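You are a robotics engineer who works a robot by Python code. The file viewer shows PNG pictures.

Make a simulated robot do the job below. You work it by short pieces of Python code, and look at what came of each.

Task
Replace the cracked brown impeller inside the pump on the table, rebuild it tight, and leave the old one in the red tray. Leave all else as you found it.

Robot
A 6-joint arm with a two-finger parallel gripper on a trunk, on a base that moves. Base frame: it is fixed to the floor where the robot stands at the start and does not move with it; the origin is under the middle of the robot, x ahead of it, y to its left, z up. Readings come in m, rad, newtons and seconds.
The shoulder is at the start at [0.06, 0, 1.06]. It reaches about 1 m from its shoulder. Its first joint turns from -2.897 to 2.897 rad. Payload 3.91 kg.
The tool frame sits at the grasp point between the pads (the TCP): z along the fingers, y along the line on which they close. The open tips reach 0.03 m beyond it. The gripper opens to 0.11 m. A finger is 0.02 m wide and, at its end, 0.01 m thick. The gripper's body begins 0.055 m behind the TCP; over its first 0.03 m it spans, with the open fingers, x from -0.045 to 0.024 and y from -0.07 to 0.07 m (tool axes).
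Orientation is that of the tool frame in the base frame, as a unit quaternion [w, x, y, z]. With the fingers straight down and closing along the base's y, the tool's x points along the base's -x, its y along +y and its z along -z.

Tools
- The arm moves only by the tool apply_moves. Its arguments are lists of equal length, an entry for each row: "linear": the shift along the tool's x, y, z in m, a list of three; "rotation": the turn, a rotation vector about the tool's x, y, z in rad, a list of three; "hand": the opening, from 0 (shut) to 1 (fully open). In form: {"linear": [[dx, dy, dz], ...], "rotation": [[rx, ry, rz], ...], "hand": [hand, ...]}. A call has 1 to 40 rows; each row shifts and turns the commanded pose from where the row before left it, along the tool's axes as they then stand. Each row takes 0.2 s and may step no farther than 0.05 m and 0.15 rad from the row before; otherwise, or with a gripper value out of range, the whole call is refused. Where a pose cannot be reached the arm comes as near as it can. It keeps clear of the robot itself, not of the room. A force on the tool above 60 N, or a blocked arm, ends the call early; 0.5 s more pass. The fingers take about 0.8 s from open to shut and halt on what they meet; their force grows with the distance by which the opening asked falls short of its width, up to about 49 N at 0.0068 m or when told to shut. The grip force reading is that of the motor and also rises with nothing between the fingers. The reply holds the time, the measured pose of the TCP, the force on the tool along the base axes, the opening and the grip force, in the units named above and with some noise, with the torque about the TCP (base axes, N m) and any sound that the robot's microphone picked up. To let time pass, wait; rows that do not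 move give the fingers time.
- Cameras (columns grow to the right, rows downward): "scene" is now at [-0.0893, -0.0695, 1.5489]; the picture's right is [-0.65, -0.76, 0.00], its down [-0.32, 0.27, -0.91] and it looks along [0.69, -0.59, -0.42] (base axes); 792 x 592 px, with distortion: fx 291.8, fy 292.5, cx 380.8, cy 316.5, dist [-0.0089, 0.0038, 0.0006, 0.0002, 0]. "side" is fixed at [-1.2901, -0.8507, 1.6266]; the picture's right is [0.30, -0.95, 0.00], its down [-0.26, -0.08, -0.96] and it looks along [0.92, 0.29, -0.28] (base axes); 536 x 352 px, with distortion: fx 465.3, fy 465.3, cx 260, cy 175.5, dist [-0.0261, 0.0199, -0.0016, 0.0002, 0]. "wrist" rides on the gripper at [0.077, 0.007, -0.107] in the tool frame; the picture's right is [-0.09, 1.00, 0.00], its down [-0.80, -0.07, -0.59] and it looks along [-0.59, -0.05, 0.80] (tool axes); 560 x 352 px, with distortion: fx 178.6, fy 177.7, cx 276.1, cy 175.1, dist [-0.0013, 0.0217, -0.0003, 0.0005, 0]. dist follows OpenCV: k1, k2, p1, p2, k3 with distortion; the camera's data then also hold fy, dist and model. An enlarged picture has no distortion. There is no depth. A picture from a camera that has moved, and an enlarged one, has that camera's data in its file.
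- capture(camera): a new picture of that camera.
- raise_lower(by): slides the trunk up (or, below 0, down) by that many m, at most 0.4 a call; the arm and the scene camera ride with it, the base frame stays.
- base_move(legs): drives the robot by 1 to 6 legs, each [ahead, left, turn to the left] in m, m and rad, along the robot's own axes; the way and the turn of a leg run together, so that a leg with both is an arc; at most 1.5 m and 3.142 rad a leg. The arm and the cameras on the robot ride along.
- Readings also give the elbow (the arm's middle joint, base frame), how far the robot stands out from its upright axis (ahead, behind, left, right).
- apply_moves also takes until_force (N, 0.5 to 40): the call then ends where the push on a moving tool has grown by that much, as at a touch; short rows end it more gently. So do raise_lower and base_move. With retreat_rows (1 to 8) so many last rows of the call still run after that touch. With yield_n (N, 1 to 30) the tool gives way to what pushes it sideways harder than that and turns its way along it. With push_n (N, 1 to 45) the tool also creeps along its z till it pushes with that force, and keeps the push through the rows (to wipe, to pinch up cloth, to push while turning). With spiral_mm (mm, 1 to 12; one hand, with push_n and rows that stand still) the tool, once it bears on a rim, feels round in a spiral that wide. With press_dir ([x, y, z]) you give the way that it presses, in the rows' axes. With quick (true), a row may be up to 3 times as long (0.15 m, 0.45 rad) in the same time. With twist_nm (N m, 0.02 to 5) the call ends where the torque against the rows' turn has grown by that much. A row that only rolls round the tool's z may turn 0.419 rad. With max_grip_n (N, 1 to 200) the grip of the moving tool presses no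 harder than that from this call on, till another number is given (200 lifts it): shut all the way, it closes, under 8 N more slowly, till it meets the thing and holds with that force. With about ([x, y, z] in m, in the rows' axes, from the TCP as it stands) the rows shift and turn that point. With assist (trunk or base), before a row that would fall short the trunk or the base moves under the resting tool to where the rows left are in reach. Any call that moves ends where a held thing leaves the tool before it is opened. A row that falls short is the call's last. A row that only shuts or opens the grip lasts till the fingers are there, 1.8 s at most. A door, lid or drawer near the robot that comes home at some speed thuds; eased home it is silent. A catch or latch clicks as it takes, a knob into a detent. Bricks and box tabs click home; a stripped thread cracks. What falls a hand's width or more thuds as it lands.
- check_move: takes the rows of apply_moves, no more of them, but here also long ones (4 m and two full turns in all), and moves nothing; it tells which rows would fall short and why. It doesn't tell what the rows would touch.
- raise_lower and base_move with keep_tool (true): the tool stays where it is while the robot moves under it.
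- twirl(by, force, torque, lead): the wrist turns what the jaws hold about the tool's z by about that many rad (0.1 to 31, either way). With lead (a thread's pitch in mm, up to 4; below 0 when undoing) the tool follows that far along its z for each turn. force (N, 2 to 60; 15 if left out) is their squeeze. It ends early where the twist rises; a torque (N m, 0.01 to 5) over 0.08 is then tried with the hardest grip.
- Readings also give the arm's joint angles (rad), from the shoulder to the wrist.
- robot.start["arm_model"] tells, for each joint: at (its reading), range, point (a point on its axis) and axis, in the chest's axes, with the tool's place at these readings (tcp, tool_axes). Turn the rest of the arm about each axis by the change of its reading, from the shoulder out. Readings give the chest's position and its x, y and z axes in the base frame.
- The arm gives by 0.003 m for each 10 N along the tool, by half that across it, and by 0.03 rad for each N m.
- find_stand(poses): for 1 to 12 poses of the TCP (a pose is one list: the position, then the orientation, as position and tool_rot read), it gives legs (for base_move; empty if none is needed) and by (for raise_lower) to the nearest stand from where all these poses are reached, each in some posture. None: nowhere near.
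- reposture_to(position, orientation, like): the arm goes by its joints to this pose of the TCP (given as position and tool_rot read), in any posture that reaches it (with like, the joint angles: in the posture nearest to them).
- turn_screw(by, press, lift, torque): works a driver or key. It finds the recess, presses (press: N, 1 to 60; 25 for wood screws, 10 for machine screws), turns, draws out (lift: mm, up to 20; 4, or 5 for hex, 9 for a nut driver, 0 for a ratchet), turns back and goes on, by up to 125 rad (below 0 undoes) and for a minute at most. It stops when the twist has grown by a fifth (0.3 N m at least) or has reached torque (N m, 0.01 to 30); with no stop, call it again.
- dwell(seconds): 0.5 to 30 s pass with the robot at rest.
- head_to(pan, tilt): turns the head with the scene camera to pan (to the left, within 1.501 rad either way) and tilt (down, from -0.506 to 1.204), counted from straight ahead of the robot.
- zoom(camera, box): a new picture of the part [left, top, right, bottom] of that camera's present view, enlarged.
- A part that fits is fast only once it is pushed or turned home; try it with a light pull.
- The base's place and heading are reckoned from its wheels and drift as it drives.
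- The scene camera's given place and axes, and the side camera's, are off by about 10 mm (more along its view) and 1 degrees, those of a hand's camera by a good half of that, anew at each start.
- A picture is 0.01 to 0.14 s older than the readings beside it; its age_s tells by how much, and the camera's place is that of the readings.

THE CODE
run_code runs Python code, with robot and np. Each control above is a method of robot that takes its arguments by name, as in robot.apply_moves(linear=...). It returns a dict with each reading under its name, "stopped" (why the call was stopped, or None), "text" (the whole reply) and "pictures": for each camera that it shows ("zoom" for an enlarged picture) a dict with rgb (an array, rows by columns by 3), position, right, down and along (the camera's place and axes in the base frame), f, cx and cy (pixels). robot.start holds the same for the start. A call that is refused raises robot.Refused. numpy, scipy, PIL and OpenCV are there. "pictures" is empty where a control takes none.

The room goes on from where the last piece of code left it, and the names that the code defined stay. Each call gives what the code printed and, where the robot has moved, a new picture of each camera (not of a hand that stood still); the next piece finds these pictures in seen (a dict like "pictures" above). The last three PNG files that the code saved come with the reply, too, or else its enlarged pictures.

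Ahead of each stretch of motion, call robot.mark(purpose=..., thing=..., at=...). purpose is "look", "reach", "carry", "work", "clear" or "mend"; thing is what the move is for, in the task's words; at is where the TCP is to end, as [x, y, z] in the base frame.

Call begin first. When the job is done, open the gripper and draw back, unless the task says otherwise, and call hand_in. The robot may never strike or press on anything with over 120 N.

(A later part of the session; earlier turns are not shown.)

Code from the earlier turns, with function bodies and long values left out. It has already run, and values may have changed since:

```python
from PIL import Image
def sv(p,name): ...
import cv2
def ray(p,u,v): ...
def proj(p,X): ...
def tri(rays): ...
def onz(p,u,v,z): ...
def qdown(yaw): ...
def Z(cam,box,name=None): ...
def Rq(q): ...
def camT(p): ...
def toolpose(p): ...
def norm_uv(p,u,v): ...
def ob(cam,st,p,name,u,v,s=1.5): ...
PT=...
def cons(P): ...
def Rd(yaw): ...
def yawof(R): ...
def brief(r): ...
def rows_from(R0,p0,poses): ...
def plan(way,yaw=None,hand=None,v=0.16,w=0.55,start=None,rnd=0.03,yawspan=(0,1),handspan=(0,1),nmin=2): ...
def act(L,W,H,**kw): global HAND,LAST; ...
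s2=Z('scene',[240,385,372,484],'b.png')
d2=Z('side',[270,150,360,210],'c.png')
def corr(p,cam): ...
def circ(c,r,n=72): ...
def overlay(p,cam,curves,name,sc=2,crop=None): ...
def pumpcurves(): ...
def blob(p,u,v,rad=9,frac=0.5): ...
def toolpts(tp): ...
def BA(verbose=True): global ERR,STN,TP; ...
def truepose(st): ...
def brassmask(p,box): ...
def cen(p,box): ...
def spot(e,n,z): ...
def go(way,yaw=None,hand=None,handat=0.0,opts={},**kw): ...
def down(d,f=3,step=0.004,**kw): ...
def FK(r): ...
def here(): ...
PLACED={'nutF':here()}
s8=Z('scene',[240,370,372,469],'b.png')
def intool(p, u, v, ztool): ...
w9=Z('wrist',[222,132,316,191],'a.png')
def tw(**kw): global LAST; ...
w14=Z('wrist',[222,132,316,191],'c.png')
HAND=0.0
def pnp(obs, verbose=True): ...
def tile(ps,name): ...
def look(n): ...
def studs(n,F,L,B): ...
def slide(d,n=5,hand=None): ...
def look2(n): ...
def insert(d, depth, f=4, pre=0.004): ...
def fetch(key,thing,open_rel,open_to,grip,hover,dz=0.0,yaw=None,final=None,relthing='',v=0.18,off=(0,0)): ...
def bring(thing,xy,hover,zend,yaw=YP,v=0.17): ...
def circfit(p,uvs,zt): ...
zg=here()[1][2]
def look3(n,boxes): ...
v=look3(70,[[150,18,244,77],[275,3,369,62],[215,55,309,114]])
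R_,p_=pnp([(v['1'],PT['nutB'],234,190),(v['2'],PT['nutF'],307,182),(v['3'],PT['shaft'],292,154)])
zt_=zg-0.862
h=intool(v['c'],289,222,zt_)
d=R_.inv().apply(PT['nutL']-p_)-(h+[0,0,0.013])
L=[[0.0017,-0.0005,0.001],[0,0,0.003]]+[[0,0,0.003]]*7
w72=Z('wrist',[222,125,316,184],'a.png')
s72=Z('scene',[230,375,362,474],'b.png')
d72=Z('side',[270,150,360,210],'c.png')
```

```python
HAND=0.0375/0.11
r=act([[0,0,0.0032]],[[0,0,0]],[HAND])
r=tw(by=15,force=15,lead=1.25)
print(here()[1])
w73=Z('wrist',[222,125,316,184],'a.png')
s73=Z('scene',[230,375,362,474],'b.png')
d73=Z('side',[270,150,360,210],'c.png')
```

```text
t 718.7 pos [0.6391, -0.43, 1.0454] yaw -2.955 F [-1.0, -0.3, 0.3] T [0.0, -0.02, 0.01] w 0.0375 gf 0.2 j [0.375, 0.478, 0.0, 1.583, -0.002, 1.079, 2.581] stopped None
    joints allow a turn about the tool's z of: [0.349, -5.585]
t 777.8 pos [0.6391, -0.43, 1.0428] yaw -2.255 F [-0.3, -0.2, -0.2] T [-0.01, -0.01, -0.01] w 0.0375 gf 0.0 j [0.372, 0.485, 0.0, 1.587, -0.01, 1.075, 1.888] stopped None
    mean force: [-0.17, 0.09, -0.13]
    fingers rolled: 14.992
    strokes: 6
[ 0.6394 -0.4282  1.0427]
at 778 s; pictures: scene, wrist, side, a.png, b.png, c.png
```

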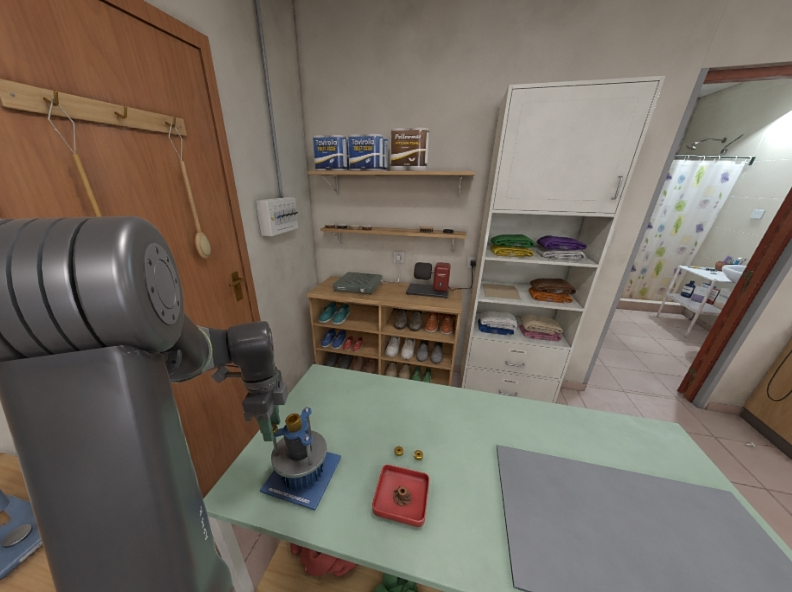

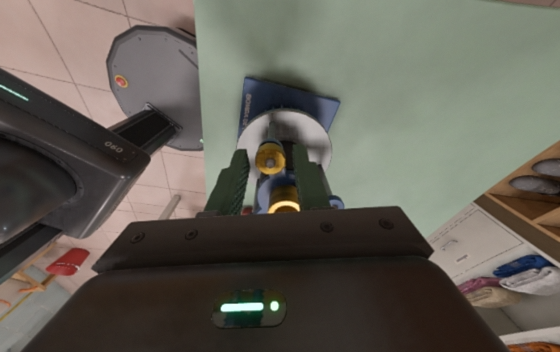

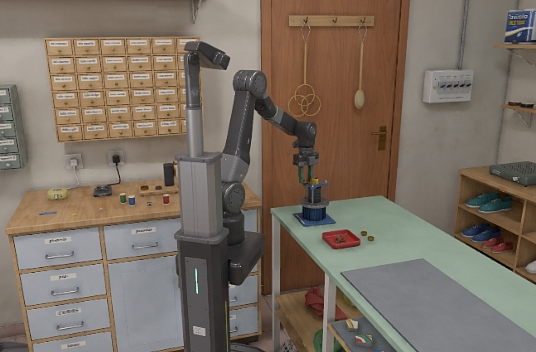

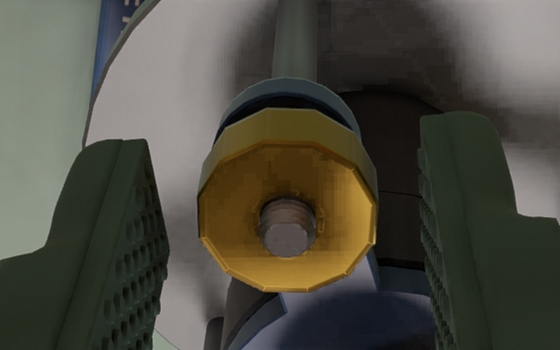

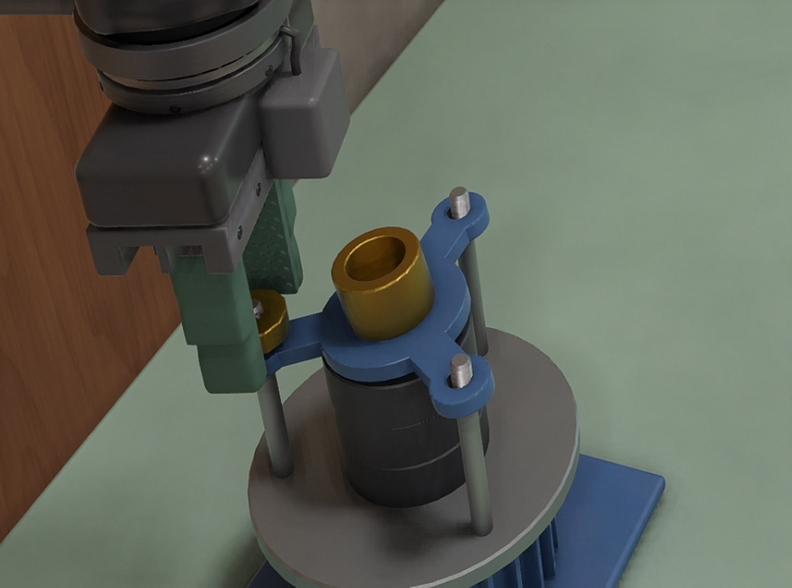

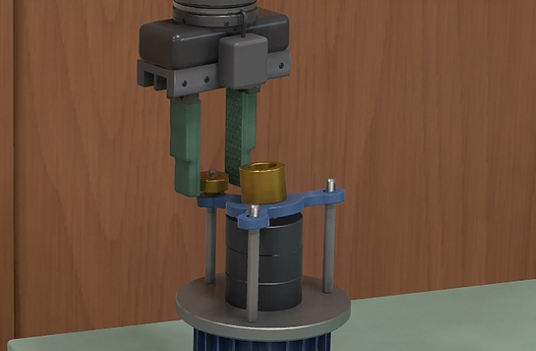

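```python
ims=[d2,d72,d73]
im=np.hstack([p['rgb'][160:210,188:236] for p in ims]); Image.fromarray(cv2.resize(im.astype('uint8'),None,fx=9,fy=9,interpolation=cv2.INTER_CUBIC)).save('a.png')
print('stud above the nut top, from the wrist pictures')
def gap(p,stud,nut,zs):
    a=intool(p,*stud,zs)
    zz=np.linspace(zs-0.006,zs+0.008,141); e=[np.linalg.norm((intool(p,*nut,z)-a)[:2]) for z in zz]
    return zz[int(np.argmin(e))]-zs,min(e)
print('orig L',gap(w14,(289,195),(289.5,182),0.018))
print('orig B',gap(w9,(291,186),(291.5,173),0.0205))
print('72',gap(w72,(288,218),(288,211),0.023))
print('73',gap(w73,(286,241),(287,219),0.0173))
q=corr(s72,'scene'); print(cen(s72,(210,275,295,360)),proj(q,PT['nutL']-[0,0,0.007]))
q=corr(s8,'scene'); print(cen(s8,(150,305,235,390)),proj(q,PT['nutL']-[0,0,0.007]),proj(q,PT['nutL']-[0,0,0.006]))
```

```text
stud above the nut top, from the wrist pictures
orig L (np.float64(0.003300000000000001), np.float64(2.429231491476236e-05))
orig B (np.float64(0.0034000000000000002), np.float64(1.8085948685631518e-05))
72 (np.float64(0.001899999999999999), np.float64(5.433953376960775e-05))
73 (np.float64(0.005600000000000001), np.float64(3.390201164304053e-05))
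[250.8909 317.7596] [[253.2812 319.6538]]
[191.6107 350.3303] [[192.8891 350.0281]] [[192.4911 348.0964]]
at 778 s; pictures: a.png
```

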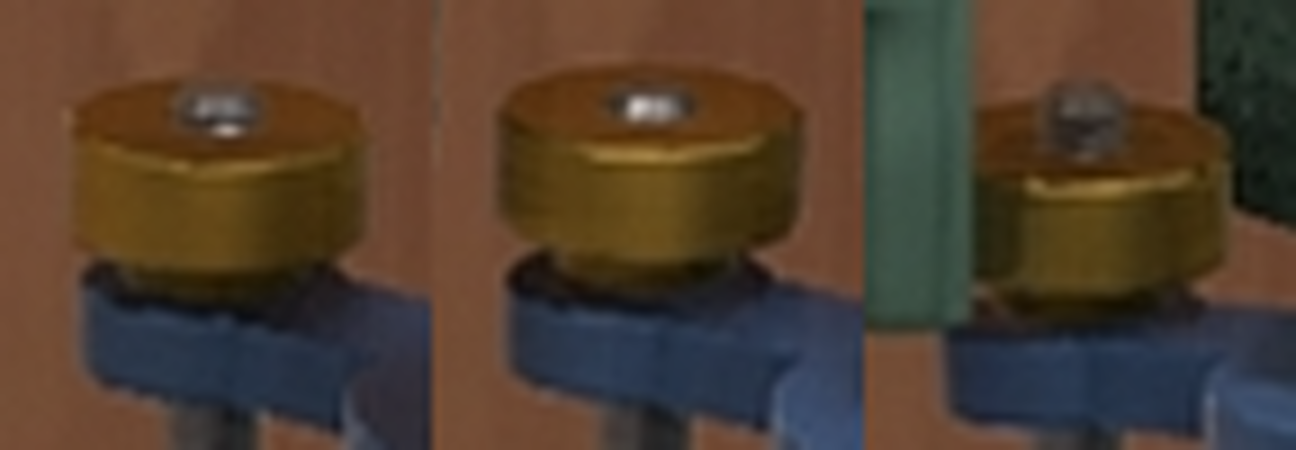

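```python
robot.mark(purpose='mend',thing='left thumb nut of the pump',at=[*PT['nutL'][:2],1.045])
r=tw(by=-10.3,force=15,lead=-1.25)
print(here()[1])
w74=Z('wrist',[222,125,316,184],'a.png')
s74=Z('scene',[230,375,362,474],'b.png')
d74=Z('side',[270,150,360,210],'c.png')
```

```text
t 814.6 pos [0.6392, -0.4296, 1.0448] yaw 1.763 F [-0.9, 0.3, 0.2] T [-0.01, -0.02, -0.01] w 0.0377 gf 0.0 j [0.368, 0.482, 0.0, 1.585, -0.019, 1.079, -2.121] stopped None
    mean force: [-0.12, -0.03, -0.43]
    fingers rolled: -10.297
    strokes: 4
[ 0.6398 -0.4293  1.0446]
at 815 s; pictures: scene, wrist, side, a.png, b.png, c.png
```

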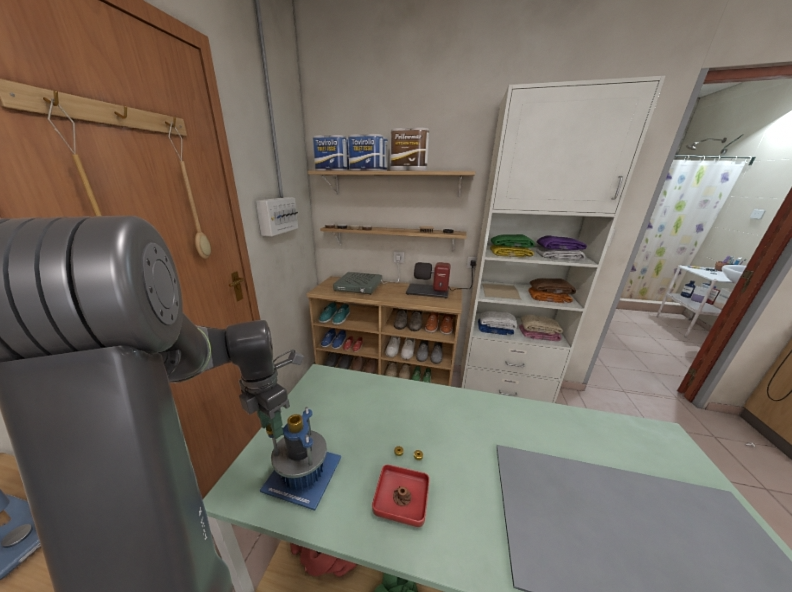

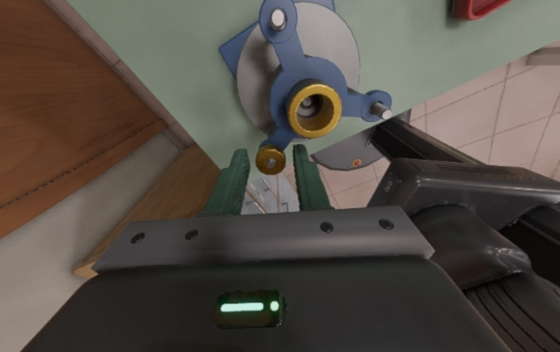

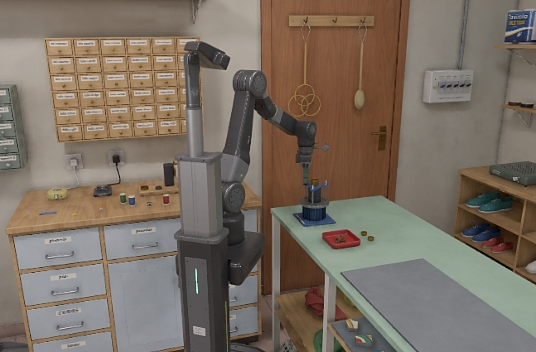

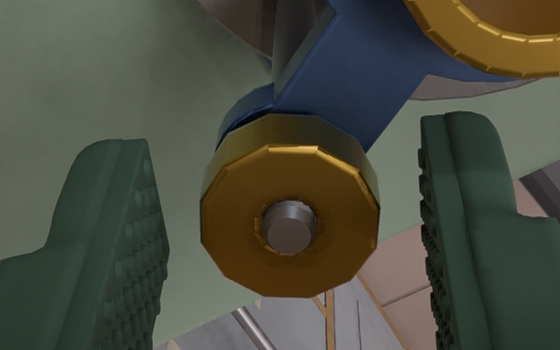

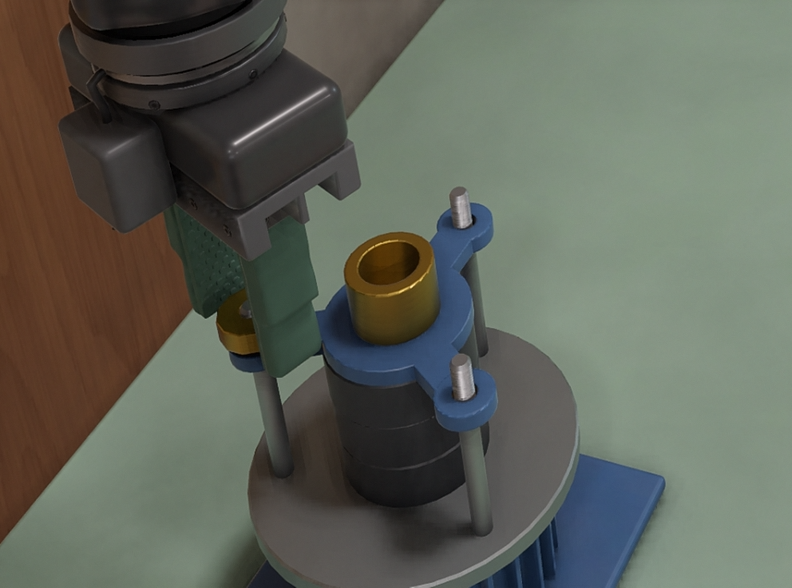

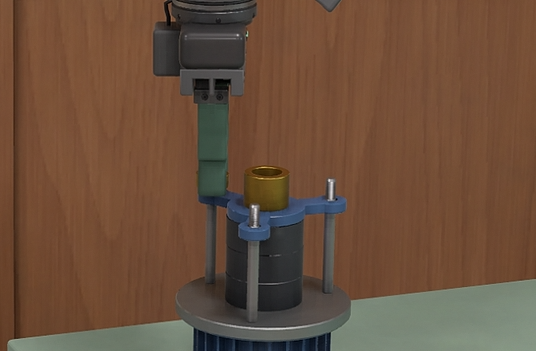

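```python
print('74',gap(w74,(290,236),(290,223),0.0192))
def fetch2(key,thing,dz=0.0005,off=(0,0.0005)):
    global HAND
    R_,p_=here(); Rk,pk=PLACED[key]; pk=pk+[off[0],off[1],dz]
    HAND=0.038/0.11
    robot.mark(purpose='reach',thing=thing,at=list(pk))
    u=(pk[:2]-p_[:2]); dist=np.linalg.norm(u); u/=dist
    y0=YAWNOW()
    r=go([[p_[0],p_[1],1.105],[*(pk[:2]-u*0.07),1.09],[pk[0],pk[1],0.985],[pk[0],pk[1],0.93],pk],yaw=yawof(Rk),v=0.15,w=0.72,yawspan=(0.08,0.75),rnd=0.03,start=(R_,p_))
    assert not r['stopped']
    r=act([[0,0,0]],[[0,0,0]],[0.0],max_grip_n=15)
    print(here()[1]); return r
def YAWNOW(): return yawof(here()[0])
r=fetch2('nutB','back thumb nut of the pump')
zg=here()[1][2]
w75=Z('wrist',[222,132,316,191],'a.png')
r=bring('back thumb nut of the pump',PT['nutB'][:2]+[-0.001,0.0005],1.069,1.049,yaw=-0.99,v=0.15)
v=look3(76,[[150,18,244,77],[275,8,369,67],[215,55,309,114]])
```

```text
74 (np.float64(0.003300000000000001), np.float64(9.137234327103965e-05))
t 819.5 pos [0.5031, -0.7063, 0.8857] yaw 0.605 F [0.3, -0.5, -1.0] T [0.03, 0.0, 0.02] w 0.0377 gf 0.1 j [0.983, 0.923, 0.0, 1.342, 0.0, 0.873, -1.588] stopped None
    joints allow a turn about the tool's z of: [4.538, -1.396]
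t 821.4 pos [0.5029, -0.7062, 0.8855] yaw 0.605 F [0.5, -0.4, 0.0] T [0.01, 0.02, -0.01] w 0.0236 gf 14.0 j [0.984, 0.922, 0.0, 1.344, 0.003, 0.869, -1.592] stopped None
    mean force: [-0.04, -0.11, 0.05]
    joints allow a turn about the tool's z of: [4.538, -1.396]
[ 0.5027 -0.7055  0.8847]
t 826.1 pos [0.6444, -0.5187, 1.0695] yaw -0.994 F [0.0, 0.5, -0.6] T [-0.04, 0.01, 0.0] w 0.0235 gf 14.3 j [0.539, 0.557, 0.0, 1.386, -0.005, 1.203, 0.457] stopped None
    joints allow a turn about the tool's z of: [2.443, -3.316]
[ 0.6436 -0.5168  1.069 ]
at 826 s; pictures: scene, wrist, side, a.png, b.png, c.png
```

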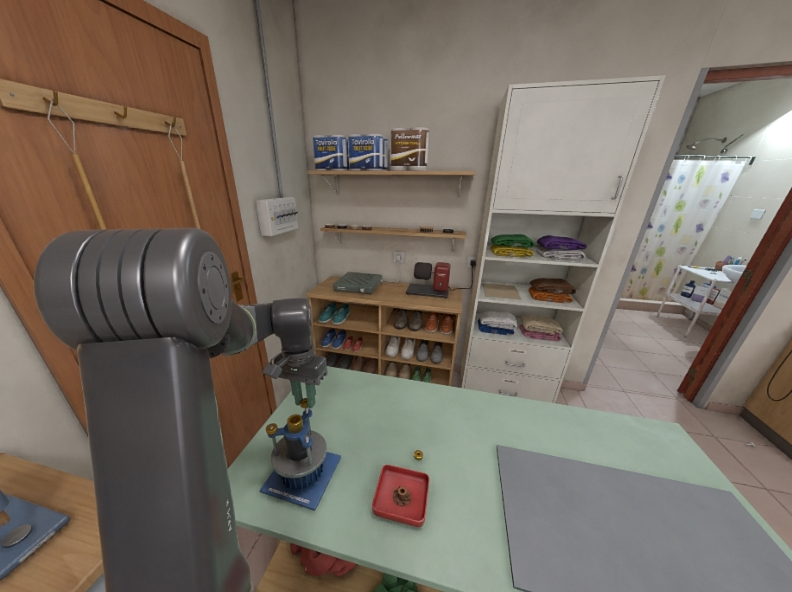

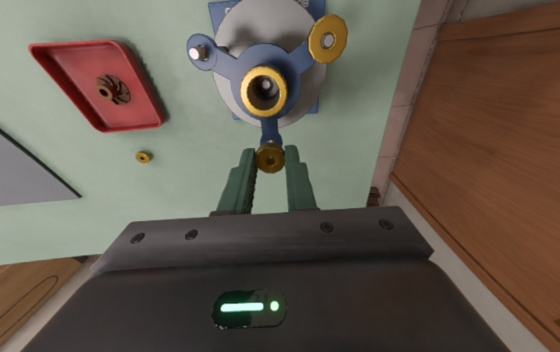

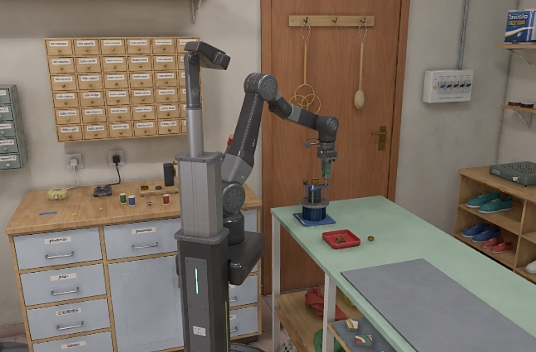

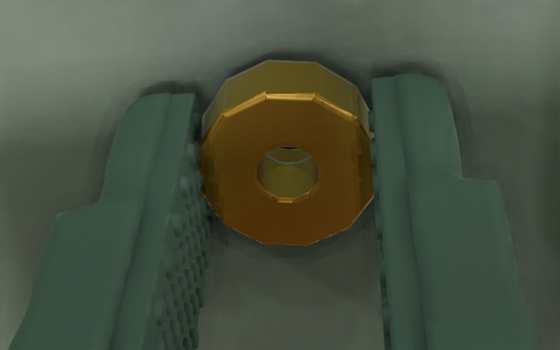

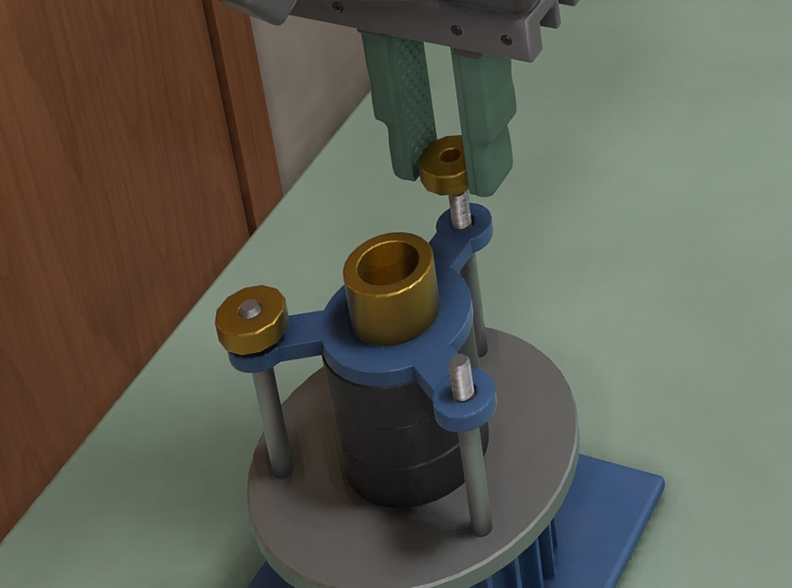

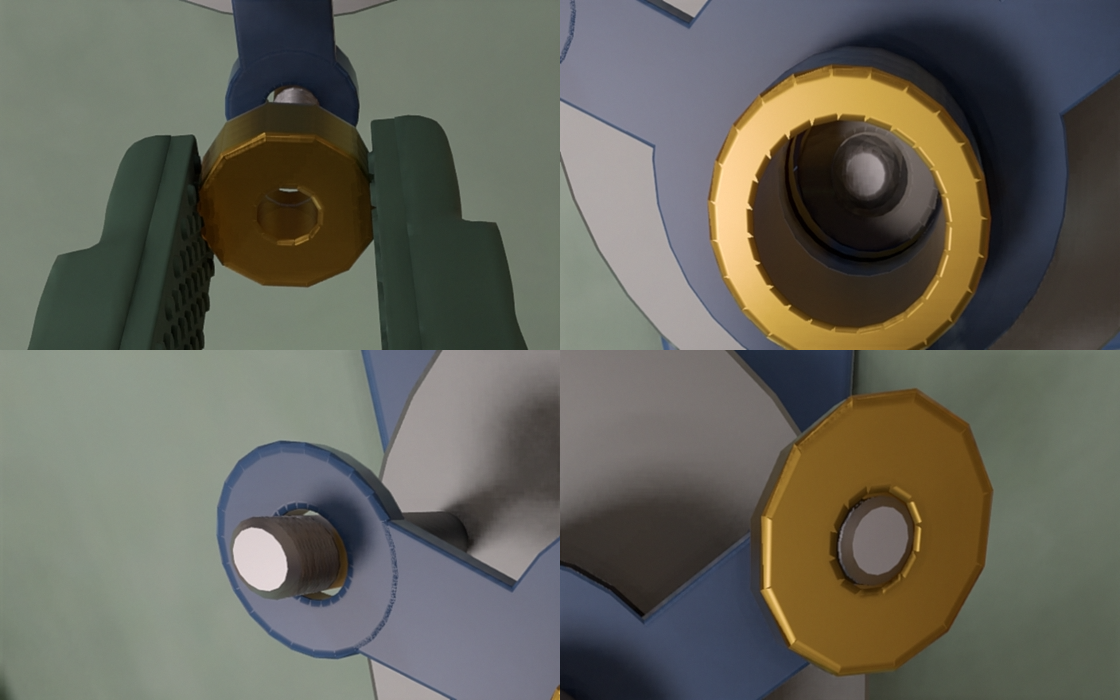

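```python
R_,p_=pnp([(v['1'],PT['nutF'],259,209),(v['2'],PT['nutL'],320,191),(v['3'],PT['shaft'],304,174)])
print(p_,(R_*Rd(-0.99).inv()).as_rotvec())
zt_=zg-0.862
h=intool(v['c'],288,214,zt_); print('in hand',h)
d=R_.inv().apply(PT['nutB']-p_)-(h+[0,0,0.013]); print(d)
cs_=corr(v['s'],'scene'); print('scene',onz(cs_,450,155,p_[2]-zt_),R_.apply(h)+p_,PT['nutB'])
dd=d[:2]-R_.inv().apply([0,-0.0004,0])[:2]; print(dd)
assert np.abs(dd).max()<0.004
L=[[float(dd[0]),float(dd[1]),0.001],[0,0,0.003]]+[[0,0,0.003]]*7
r=act(L,[[0,0,0]]*len(L),[HAND]*len(L),until_force=4)
print(here()[1])
w77=Z('wrist',[222,125,316,184],'a.png')
s77=Z('scene',[230,375,362,474],'b.png')
```

```text
pnp corr [ 0.0004  0.0003 -0.0007 -0.0006  0.0004 -0.0005] res [-0.055  -0.0039  0.0511  0.3766 -0.0481 -0.6098]
[ 0.643  -0.5164  1.0685] [ 0.      0.0082 -0.005 ]
in hand [-0.0001 -0.0001  0.0227]
[-0.0017 -0.      0.0073]
scene [ 0.6444 -0.5169  1.0458] [ 0.6428 -0.5165  1.0458] [ 0.6435 -0.518   1.0255]
[-0.0014  0.0002]
t 828.3 pos [0.6436, -0.5198, 1.0493] yaw -0.994 F [-2.1, -1.1, 0.4] T [-0.01, 0.02, -0.01] w 0.0235 gf 14.4 j [0.539, 0.583, 0.0, 1.405, -0.007, 1.161, 0.459] stopped stopped in row 9: the force on the tool changed by as much as was asked; the commanded pose now lies on the row's line, as far along as the tool got
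    joints allow a turn about the tool's z of: [2.443, -3.316]
    stopped in row 9: the force on the tool changed by as much as was asked; the commanded pose now lies on the row's line, as far along as the tool got
[ 0.6433 -0.5193  1.0503]
at 828 s; pictures: scene, wrist, side, a.png, b.png
```

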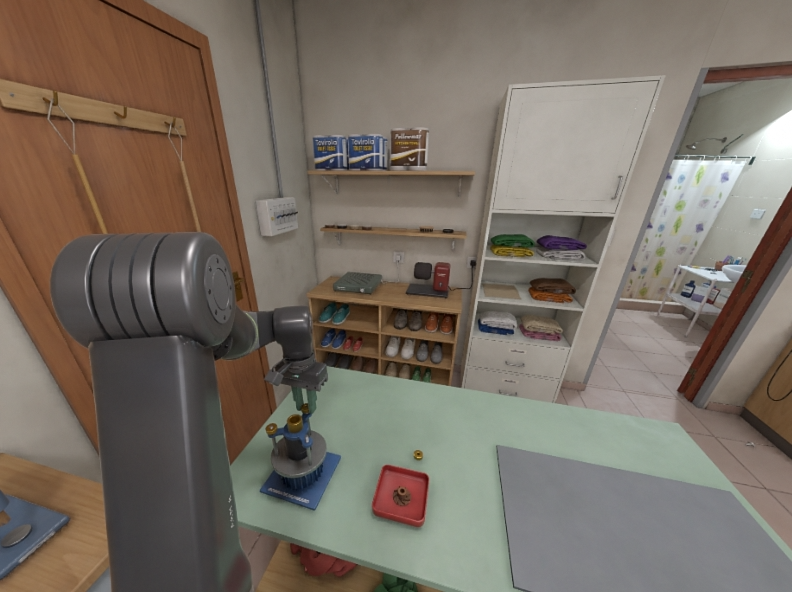

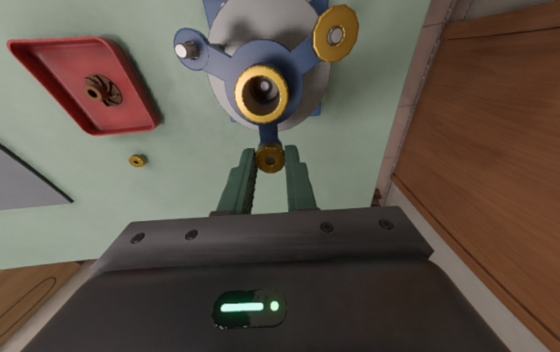

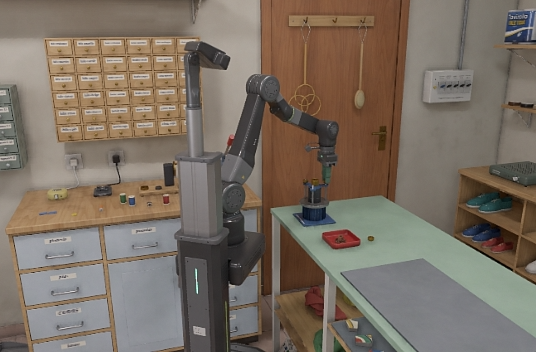

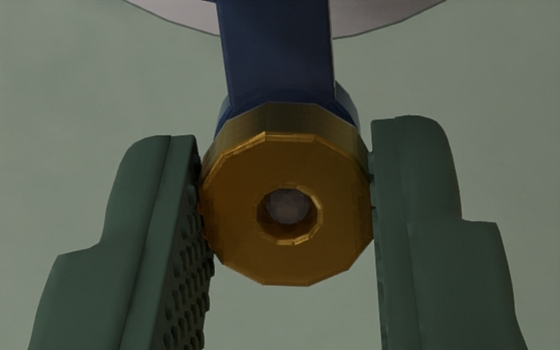

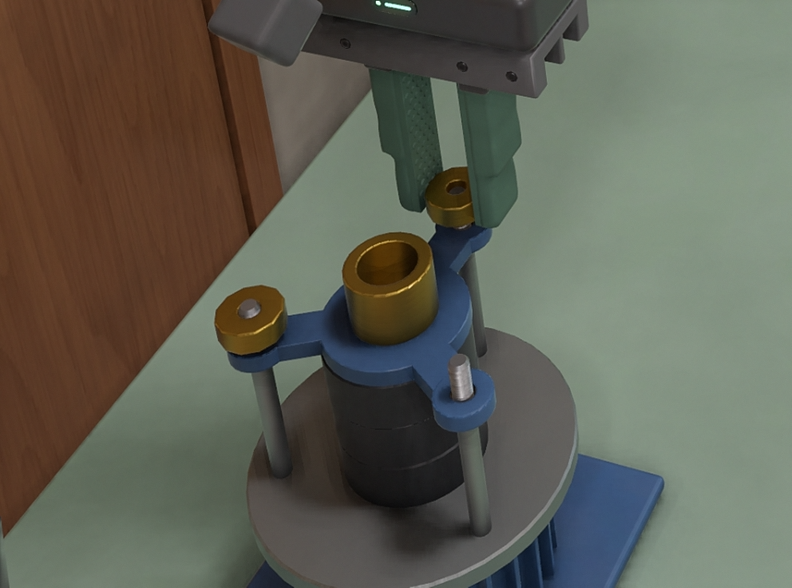

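```python
robot.mark(purpose='work',thing='back thumb nut of the pump',at=[*PT['nutB'][:2],1.045])
r=tw(by=23.5,force=15,lead=1.25)
rolledB=r['fingers rolled']
print(here()[1])
w78=Z('wrist',[222,125,316,184],'a.png')
s78=Z('scene',[230,375,362,474],'b.png')
d78=Z('side',[270,150,360,210],'c.png')
```

```text
t 888.2 pos [0.6439, -0.5189, 1.0483] yaw -3.110 F [-0.1, 0.8, -0.3] T [-0.02, -0.03, -0.03] w 0.0376 gf 0.1 j [0.545, 0.588, 0.0, 1.4, 0.003, 1.168, 2.566] stopped None
    mean force: [0.25, 0.13, -0.16]
    fingers rolled: 17.802
    strokes: 7
[ 0.6436 -0.5184  1.0481]
at 888 s; pictures: scene, wrist, side, a.png, b.png, c.png
```

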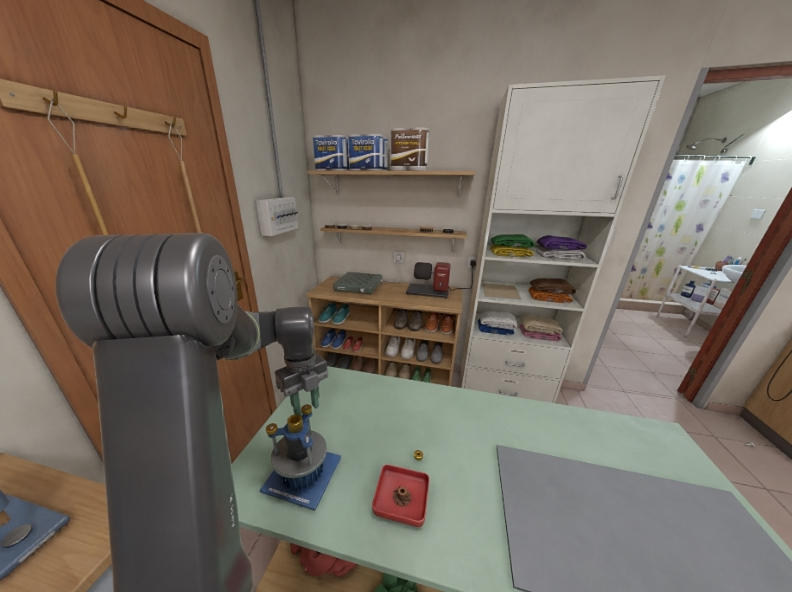

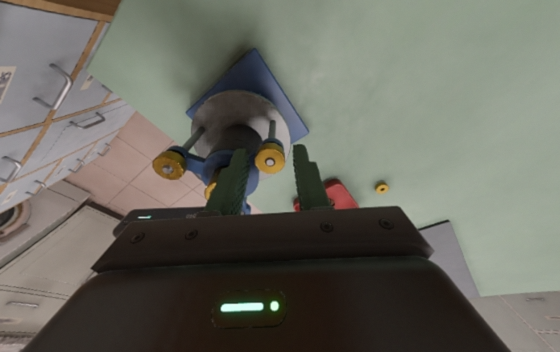

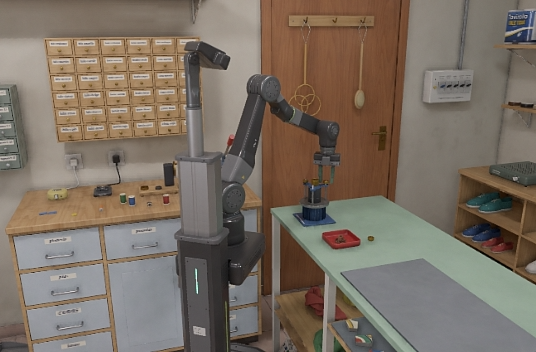

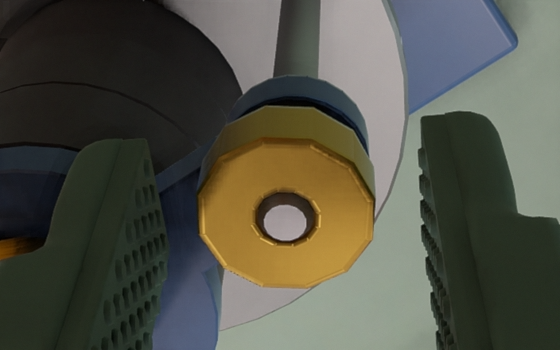

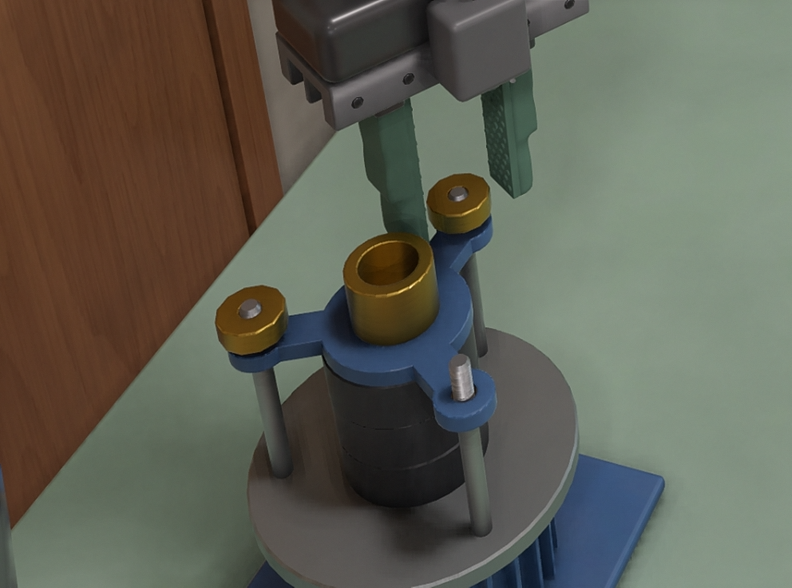

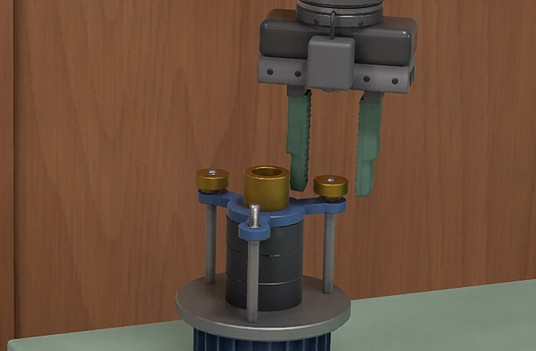

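```python
print('78',gap(w78,(285,222),(286,217),0.0226))
def vshift(a,b,box):
    A_=brassmask(a,box);B_=brassmask(b,box)
    ga=np.asarray(a['rgb']).astype(np.float32)[box[1]:box[3],box[0]:box[2]];gb=np.asarray(b['rgb']).astype(np.float32)[box[1]:box[3],box[0]:box[2]]
    fa=(ga[...,1]-ga[...,2])/(ga.sum(2)+1);fb=(gb[...,1]-gb[...,2])/(gb.sum(2)+1)
    w=np.clip(fa-0.12,0,None);w2=np.clip(fb-0.12,0,None); ys=np.arange(len(w))[:,None]
    return ((w>0.04)*ys).sum()/(w>0.04).sum()-((w2>0.04)*ys).sum()/(w2>0.04).sum()
print('side px B',vshift(d2,d78,(310,170,352,204)),'L',vshift(d2,d78,(192,162,232,196)))
print(cen(s2,(365,110,418,182)),cen(s78,(420,165,500,240)))
im=np.hstack([p['rgb'][165:220,305:355] for p in (d2,d78)]+[p['rgb'][160:215,188:238] for p in (d2,d78)]); Image.fromarray(cv2.resize(im.astype('uint8'),None,fx=7,fy=7,interpolation=cv2.INTER_CUBIC)).save('a.png')
```

```text
78 (np.float64(0.001299999999999999), np.float64(0.00010535503033847015))
side px B 2.072010723188896 L 0.41973340063323406
[394.8073 146.588 ] [458.4263 202.5262]
at 888 s; pictures: a.png
```

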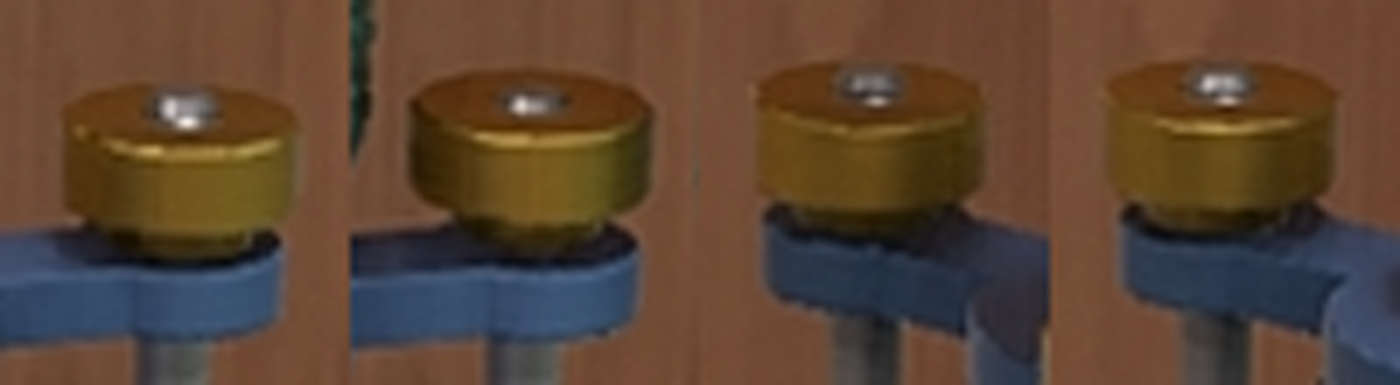

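```python
HAND=0.0376/0.11
r=act([[0,0,0.003]],[[0,0,0]],[HAND])
r=tw(by=6.8,force=15,lead=1.25)
print(here()[1])
w79=Z('wrist',[222,125,316,184],'a.png')
s79=Z('scene',[230,375,362,474],'b.png')
d79=Z('side',[270,150,360,210],'c.png')
```

```text
t 888.7 pos [0.644, -0.5181, 1.044] yaw -3.110 F [0.2, 0.5, 0.2] T [0.03, -0.01, 0.01] w 0.0376 gf 0.0 j [0.543, 0.592, 0.0, 1.405, 0.003, 1.159, 2.567] stopped None
    joints allow a turn about the tool's z of: [0.349, -5.585]
t 925.2 pos [0.6436, -0.5194, 1.0436] yaw -0.491 F [0.8, -0.3, 0.2] T [-0.02, 0.0, -0.01] w 0.0376 gf 0.1 j [0.545, 0.592, 0.0, 1.41, 0.003, 1.15, -0.054] stopped None
    mean force: [0.55, -0.23, -0.12]
    fingers rolled: 6.807
    strokes: 4
[ 0.643  -0.519   1.0438]
at 925 s; pictures: scene, wrist, side, a.png, b.png, c.png
```

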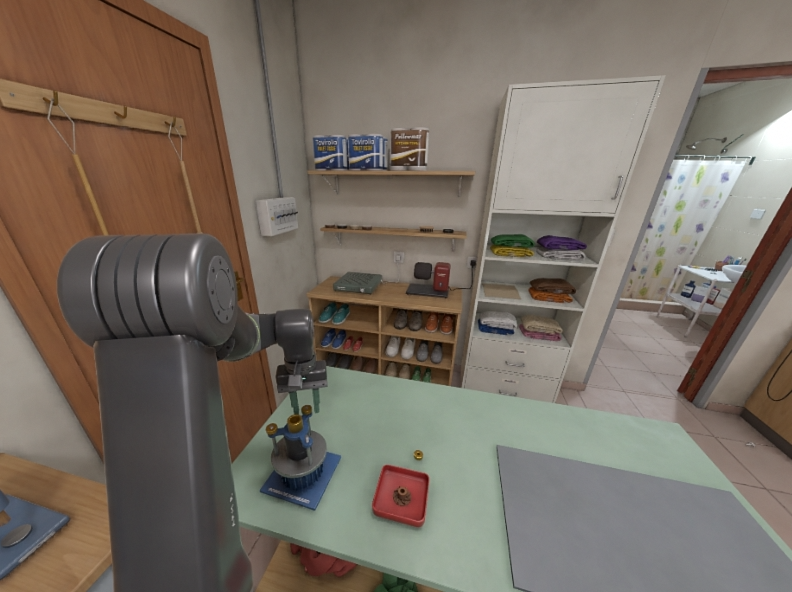

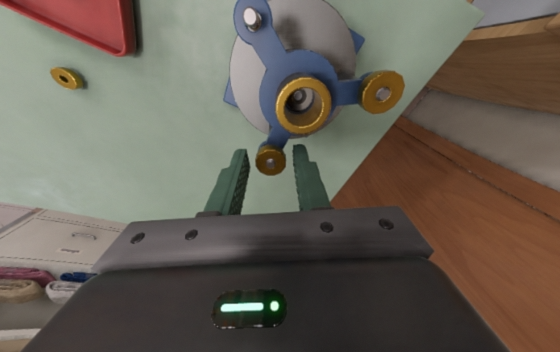

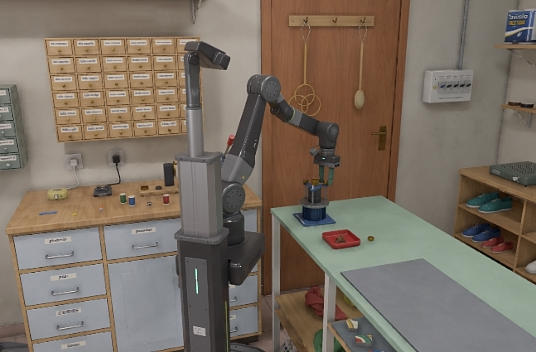

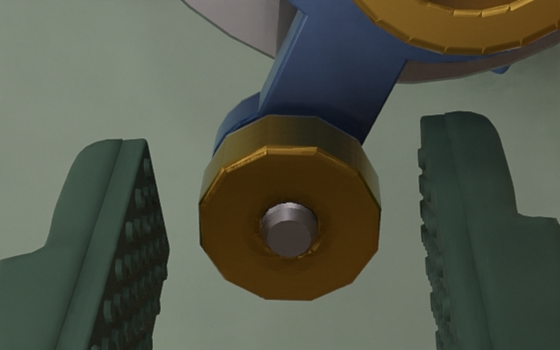

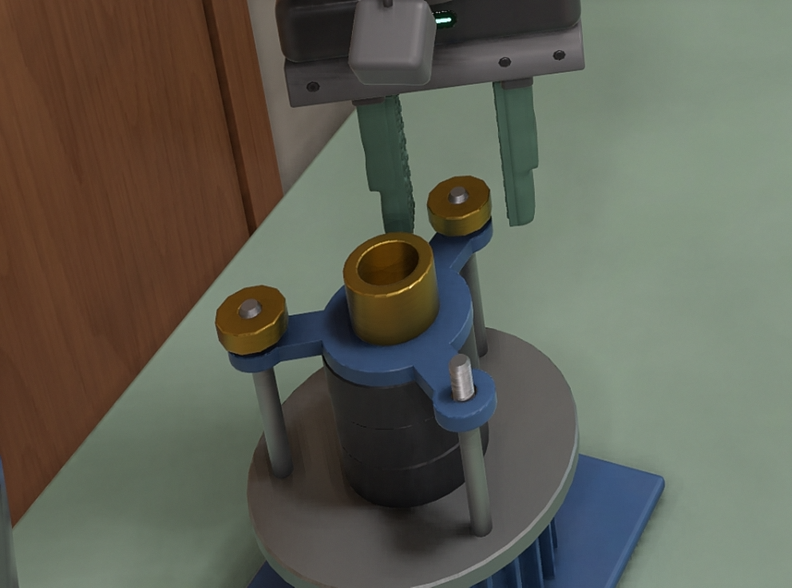

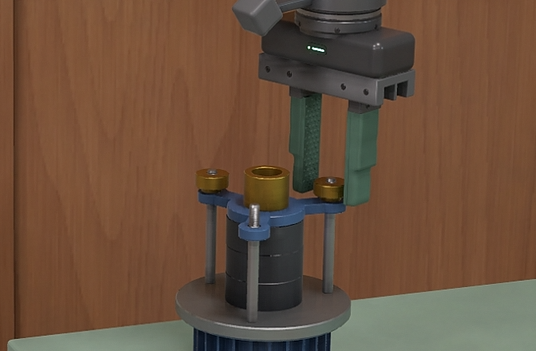

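```python
r=fetch2('nutF','front thumb nut of the pump',dz=0.001)
zg=here()[1][2]
w80=Z('wrist',[222,132,316,191],'a.png')
r=bring('front thumb nut of the pump',PT['nutF'][:2]+[-0.0005,-0.0005],1.069,1.049,yaw=2.0,v=0.15)
R_,p_=here(); wq=corr(robot.capture(camera='wrist')['pictures']['wrist'],'wrist')
def boxat(X):
    u,v_=proj(wq,X)[0]; u=np.clip(u-47,0,465);v_=np.clip(v_-30,0,292); return [int(u),int(v_),int(u)+94,int(v_)+59]
v=look3(81,[boxat(PT['nutB']),boxat(PT['nutL']),boxat(PT['outlet'])])
```

```text
t 929.9 pos [0.4585, -0.7368, 0.8833] yaw 0.605 F [0.0, 0.1, 0.2] T [-0.03, -0.02, 0.0] w 0.0376 gf 0.1 j [1.079, 0.942, 0.0, 1.302, 0.002, 0.899, -1.686] stopped None
    joints allow a turn about the tool's z of: [4.712, -1.222]
t 931.4 pos [0.4587, -0.7369, 0.8834] yaw 0.606 F [-0.4, -0.1, -0.2] T [0.0, -0.01, 0.03] w 0.0238 gf 13.7 j [1.08, 0.942, 0.0, 1.302, 0.005, 0.897, -1.689] stopped None
    mean force: [0.34, 0.18, 0.12]
    joints allow a turn about the tool's z of: [4.712, -1.222]
[ 0.4585 -0.7368  0.8838]
t 935.7 pos [0.5633, -0.4759, 1.0659] yaw 2.001 F [-0.2, -0.5, 0.4] T [0.01, 0.03, 0.01] w 0.0235 gf 13.7 j [0.55, 0.379, 0.0, 1.66, -0.009, 1.105, -2.545] stopped None
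    joints allow a turn about the tool's z of: [5.411, -0.349]
[ 0.5632 -0.4756  1.0664]
at 936 s; pictures: scene, wrist, side, a.png, b.png, c.png
```

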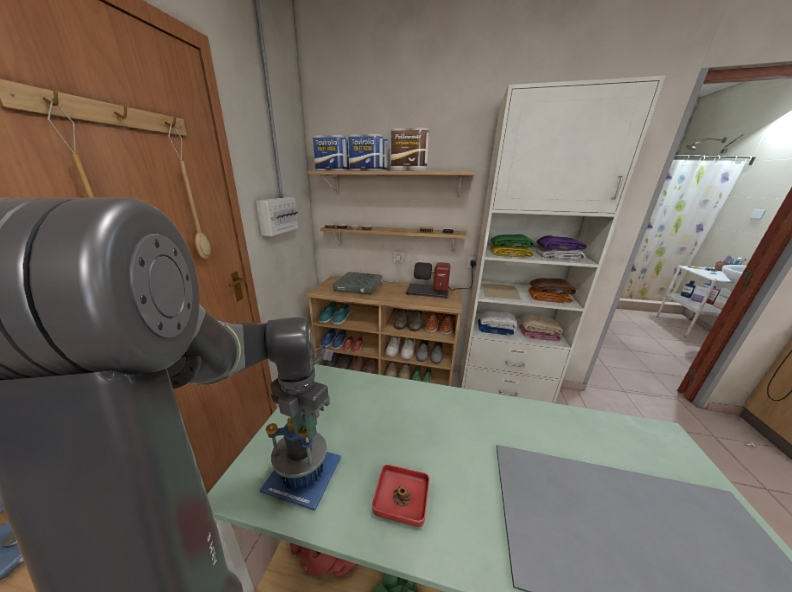

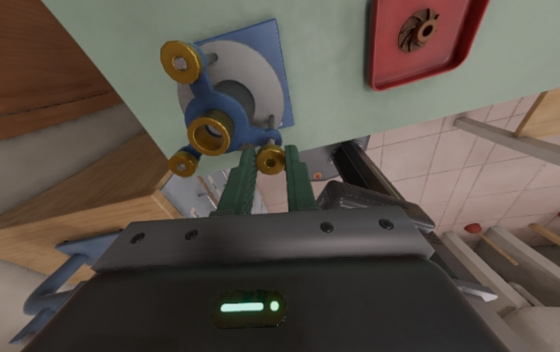

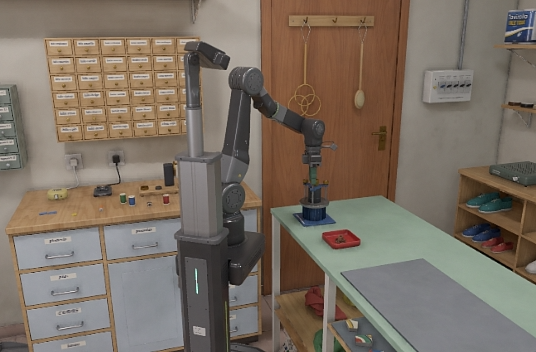

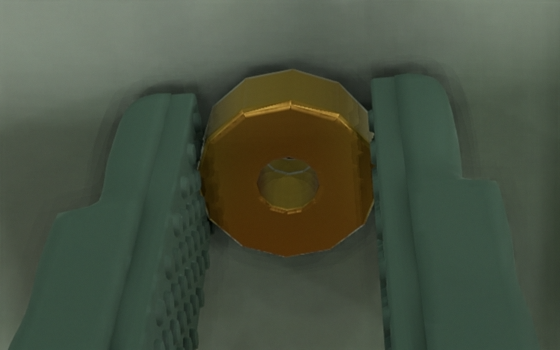

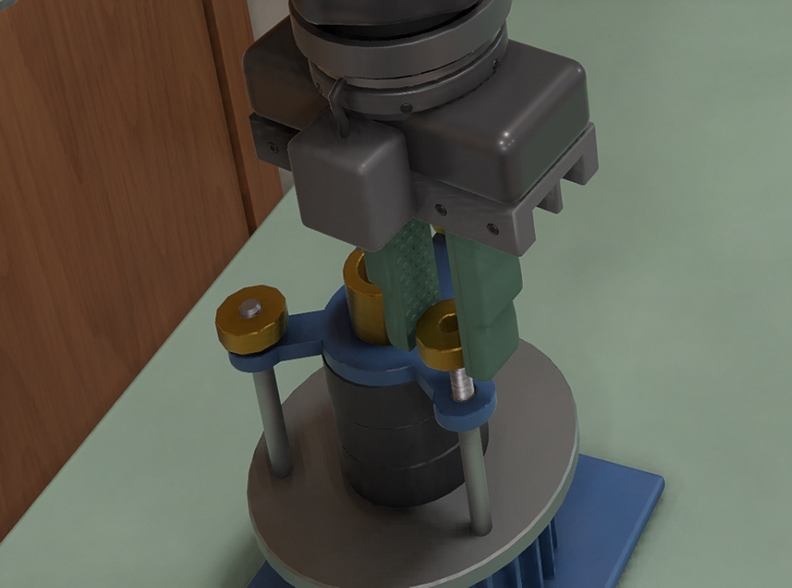

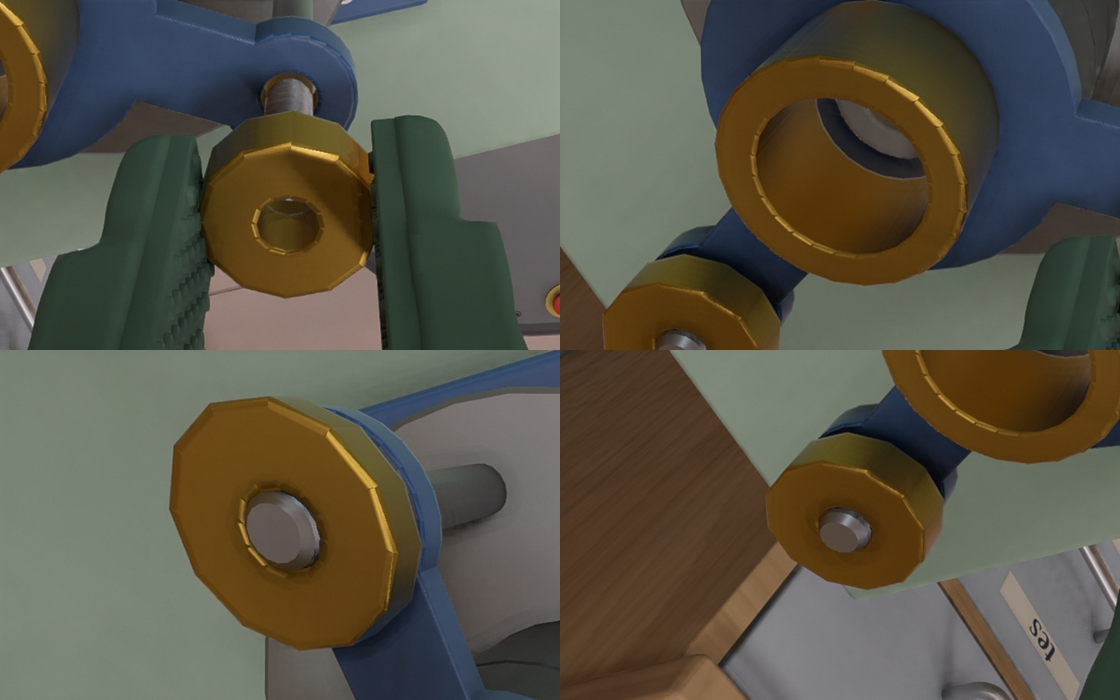

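```python
R_,p_=pnp([(v['1'],PT['nutB'],273,183),(v['2'],PT['nutL'],279,184)])
print(p_,(R_*Rd(2.0).inv()).as_rotvec())
zt_=zg-0.862
h=intool(v['c'],287.5,224,zt_); print('in hand',h)
d=R_.inv().apply(PT['nutF']-p_)-(h+[0,0,0.013]); print(d)
cs_=corr(v['s'],'scene'); print('scene',onz(cs_,450,323,p_[2]-zt_),R_.apply(h)+p_,PT['nutF'])
print('stud edges',intool(v['c'],265,100,p_[2]-1.014),intool(v['c'],313,100,p_[2]-1.014))
dd=d[:2]-R_.inv().apply([0,-0.0004,0])[:2]; print(dd)
assert np.abs(dd).max()<0.004
L=[[float(dd[0]),float(dd[1]),0.001],[0,0,0.002]]+[[0,0,0.003]]*7
r=act(L,[[0,0,0]]*len(L),[HAND]*len(L),until_force=4)
print(here()[1])
w82=Z('wrist',[222,125,316,184],'a.png')
s82=Z('scene',[230,375,362,474],'b.png')
```

```text
pnp corr [ 0.0006 -0.     -0.0011 -0.0005 -0.0002  0.0004] res [ 0.3994 -0.1396 -0.4715  0.2417]
[ 0.5627 -0.4758  1.0668] [-0.0047  0.0047 -0.0006]
in hand [-0.0012 -0.0002  0.0218]
[ 0.0019 -0.0007  0.0063]
scene [ 0.5639 -0.4748  1.045 ] [ 0.5623 -0.4747  1.045 ] [ 0.5636 -0.4762  1.0257]
stud edges [ 0.0032 -0.0043  0.0528] [0.0025 0.0035 0.0528]
[ 0.0015 -0.0008]
t 937.9 pos [0.5634, -0.477, 1.0485] yaw 2.001 F [-1.3, -1.7, -1.1] T [-0.03, 0.03, 0.03] w 0.0234 gf 13.2 j [0.55, 0.407, 0.0, 1.679, -0.009, 1.056, -2.545] stopped stopped in row 9: the force on the tool changed by as much as was asked; the commanded pose now lies on the row's line, as far along as the tool got
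    joints allow a turn about the tool's z of: [5.411, -0.349]
    stopped in row 9: the force on the tool changed by as much as was asked; the commanded pose now lies on the row's line, as far along as the tool got
[ 0.5639 -0.4768  1.0488]
at 938 s; pictures: scene, wrist, side, a.png, b.png
```

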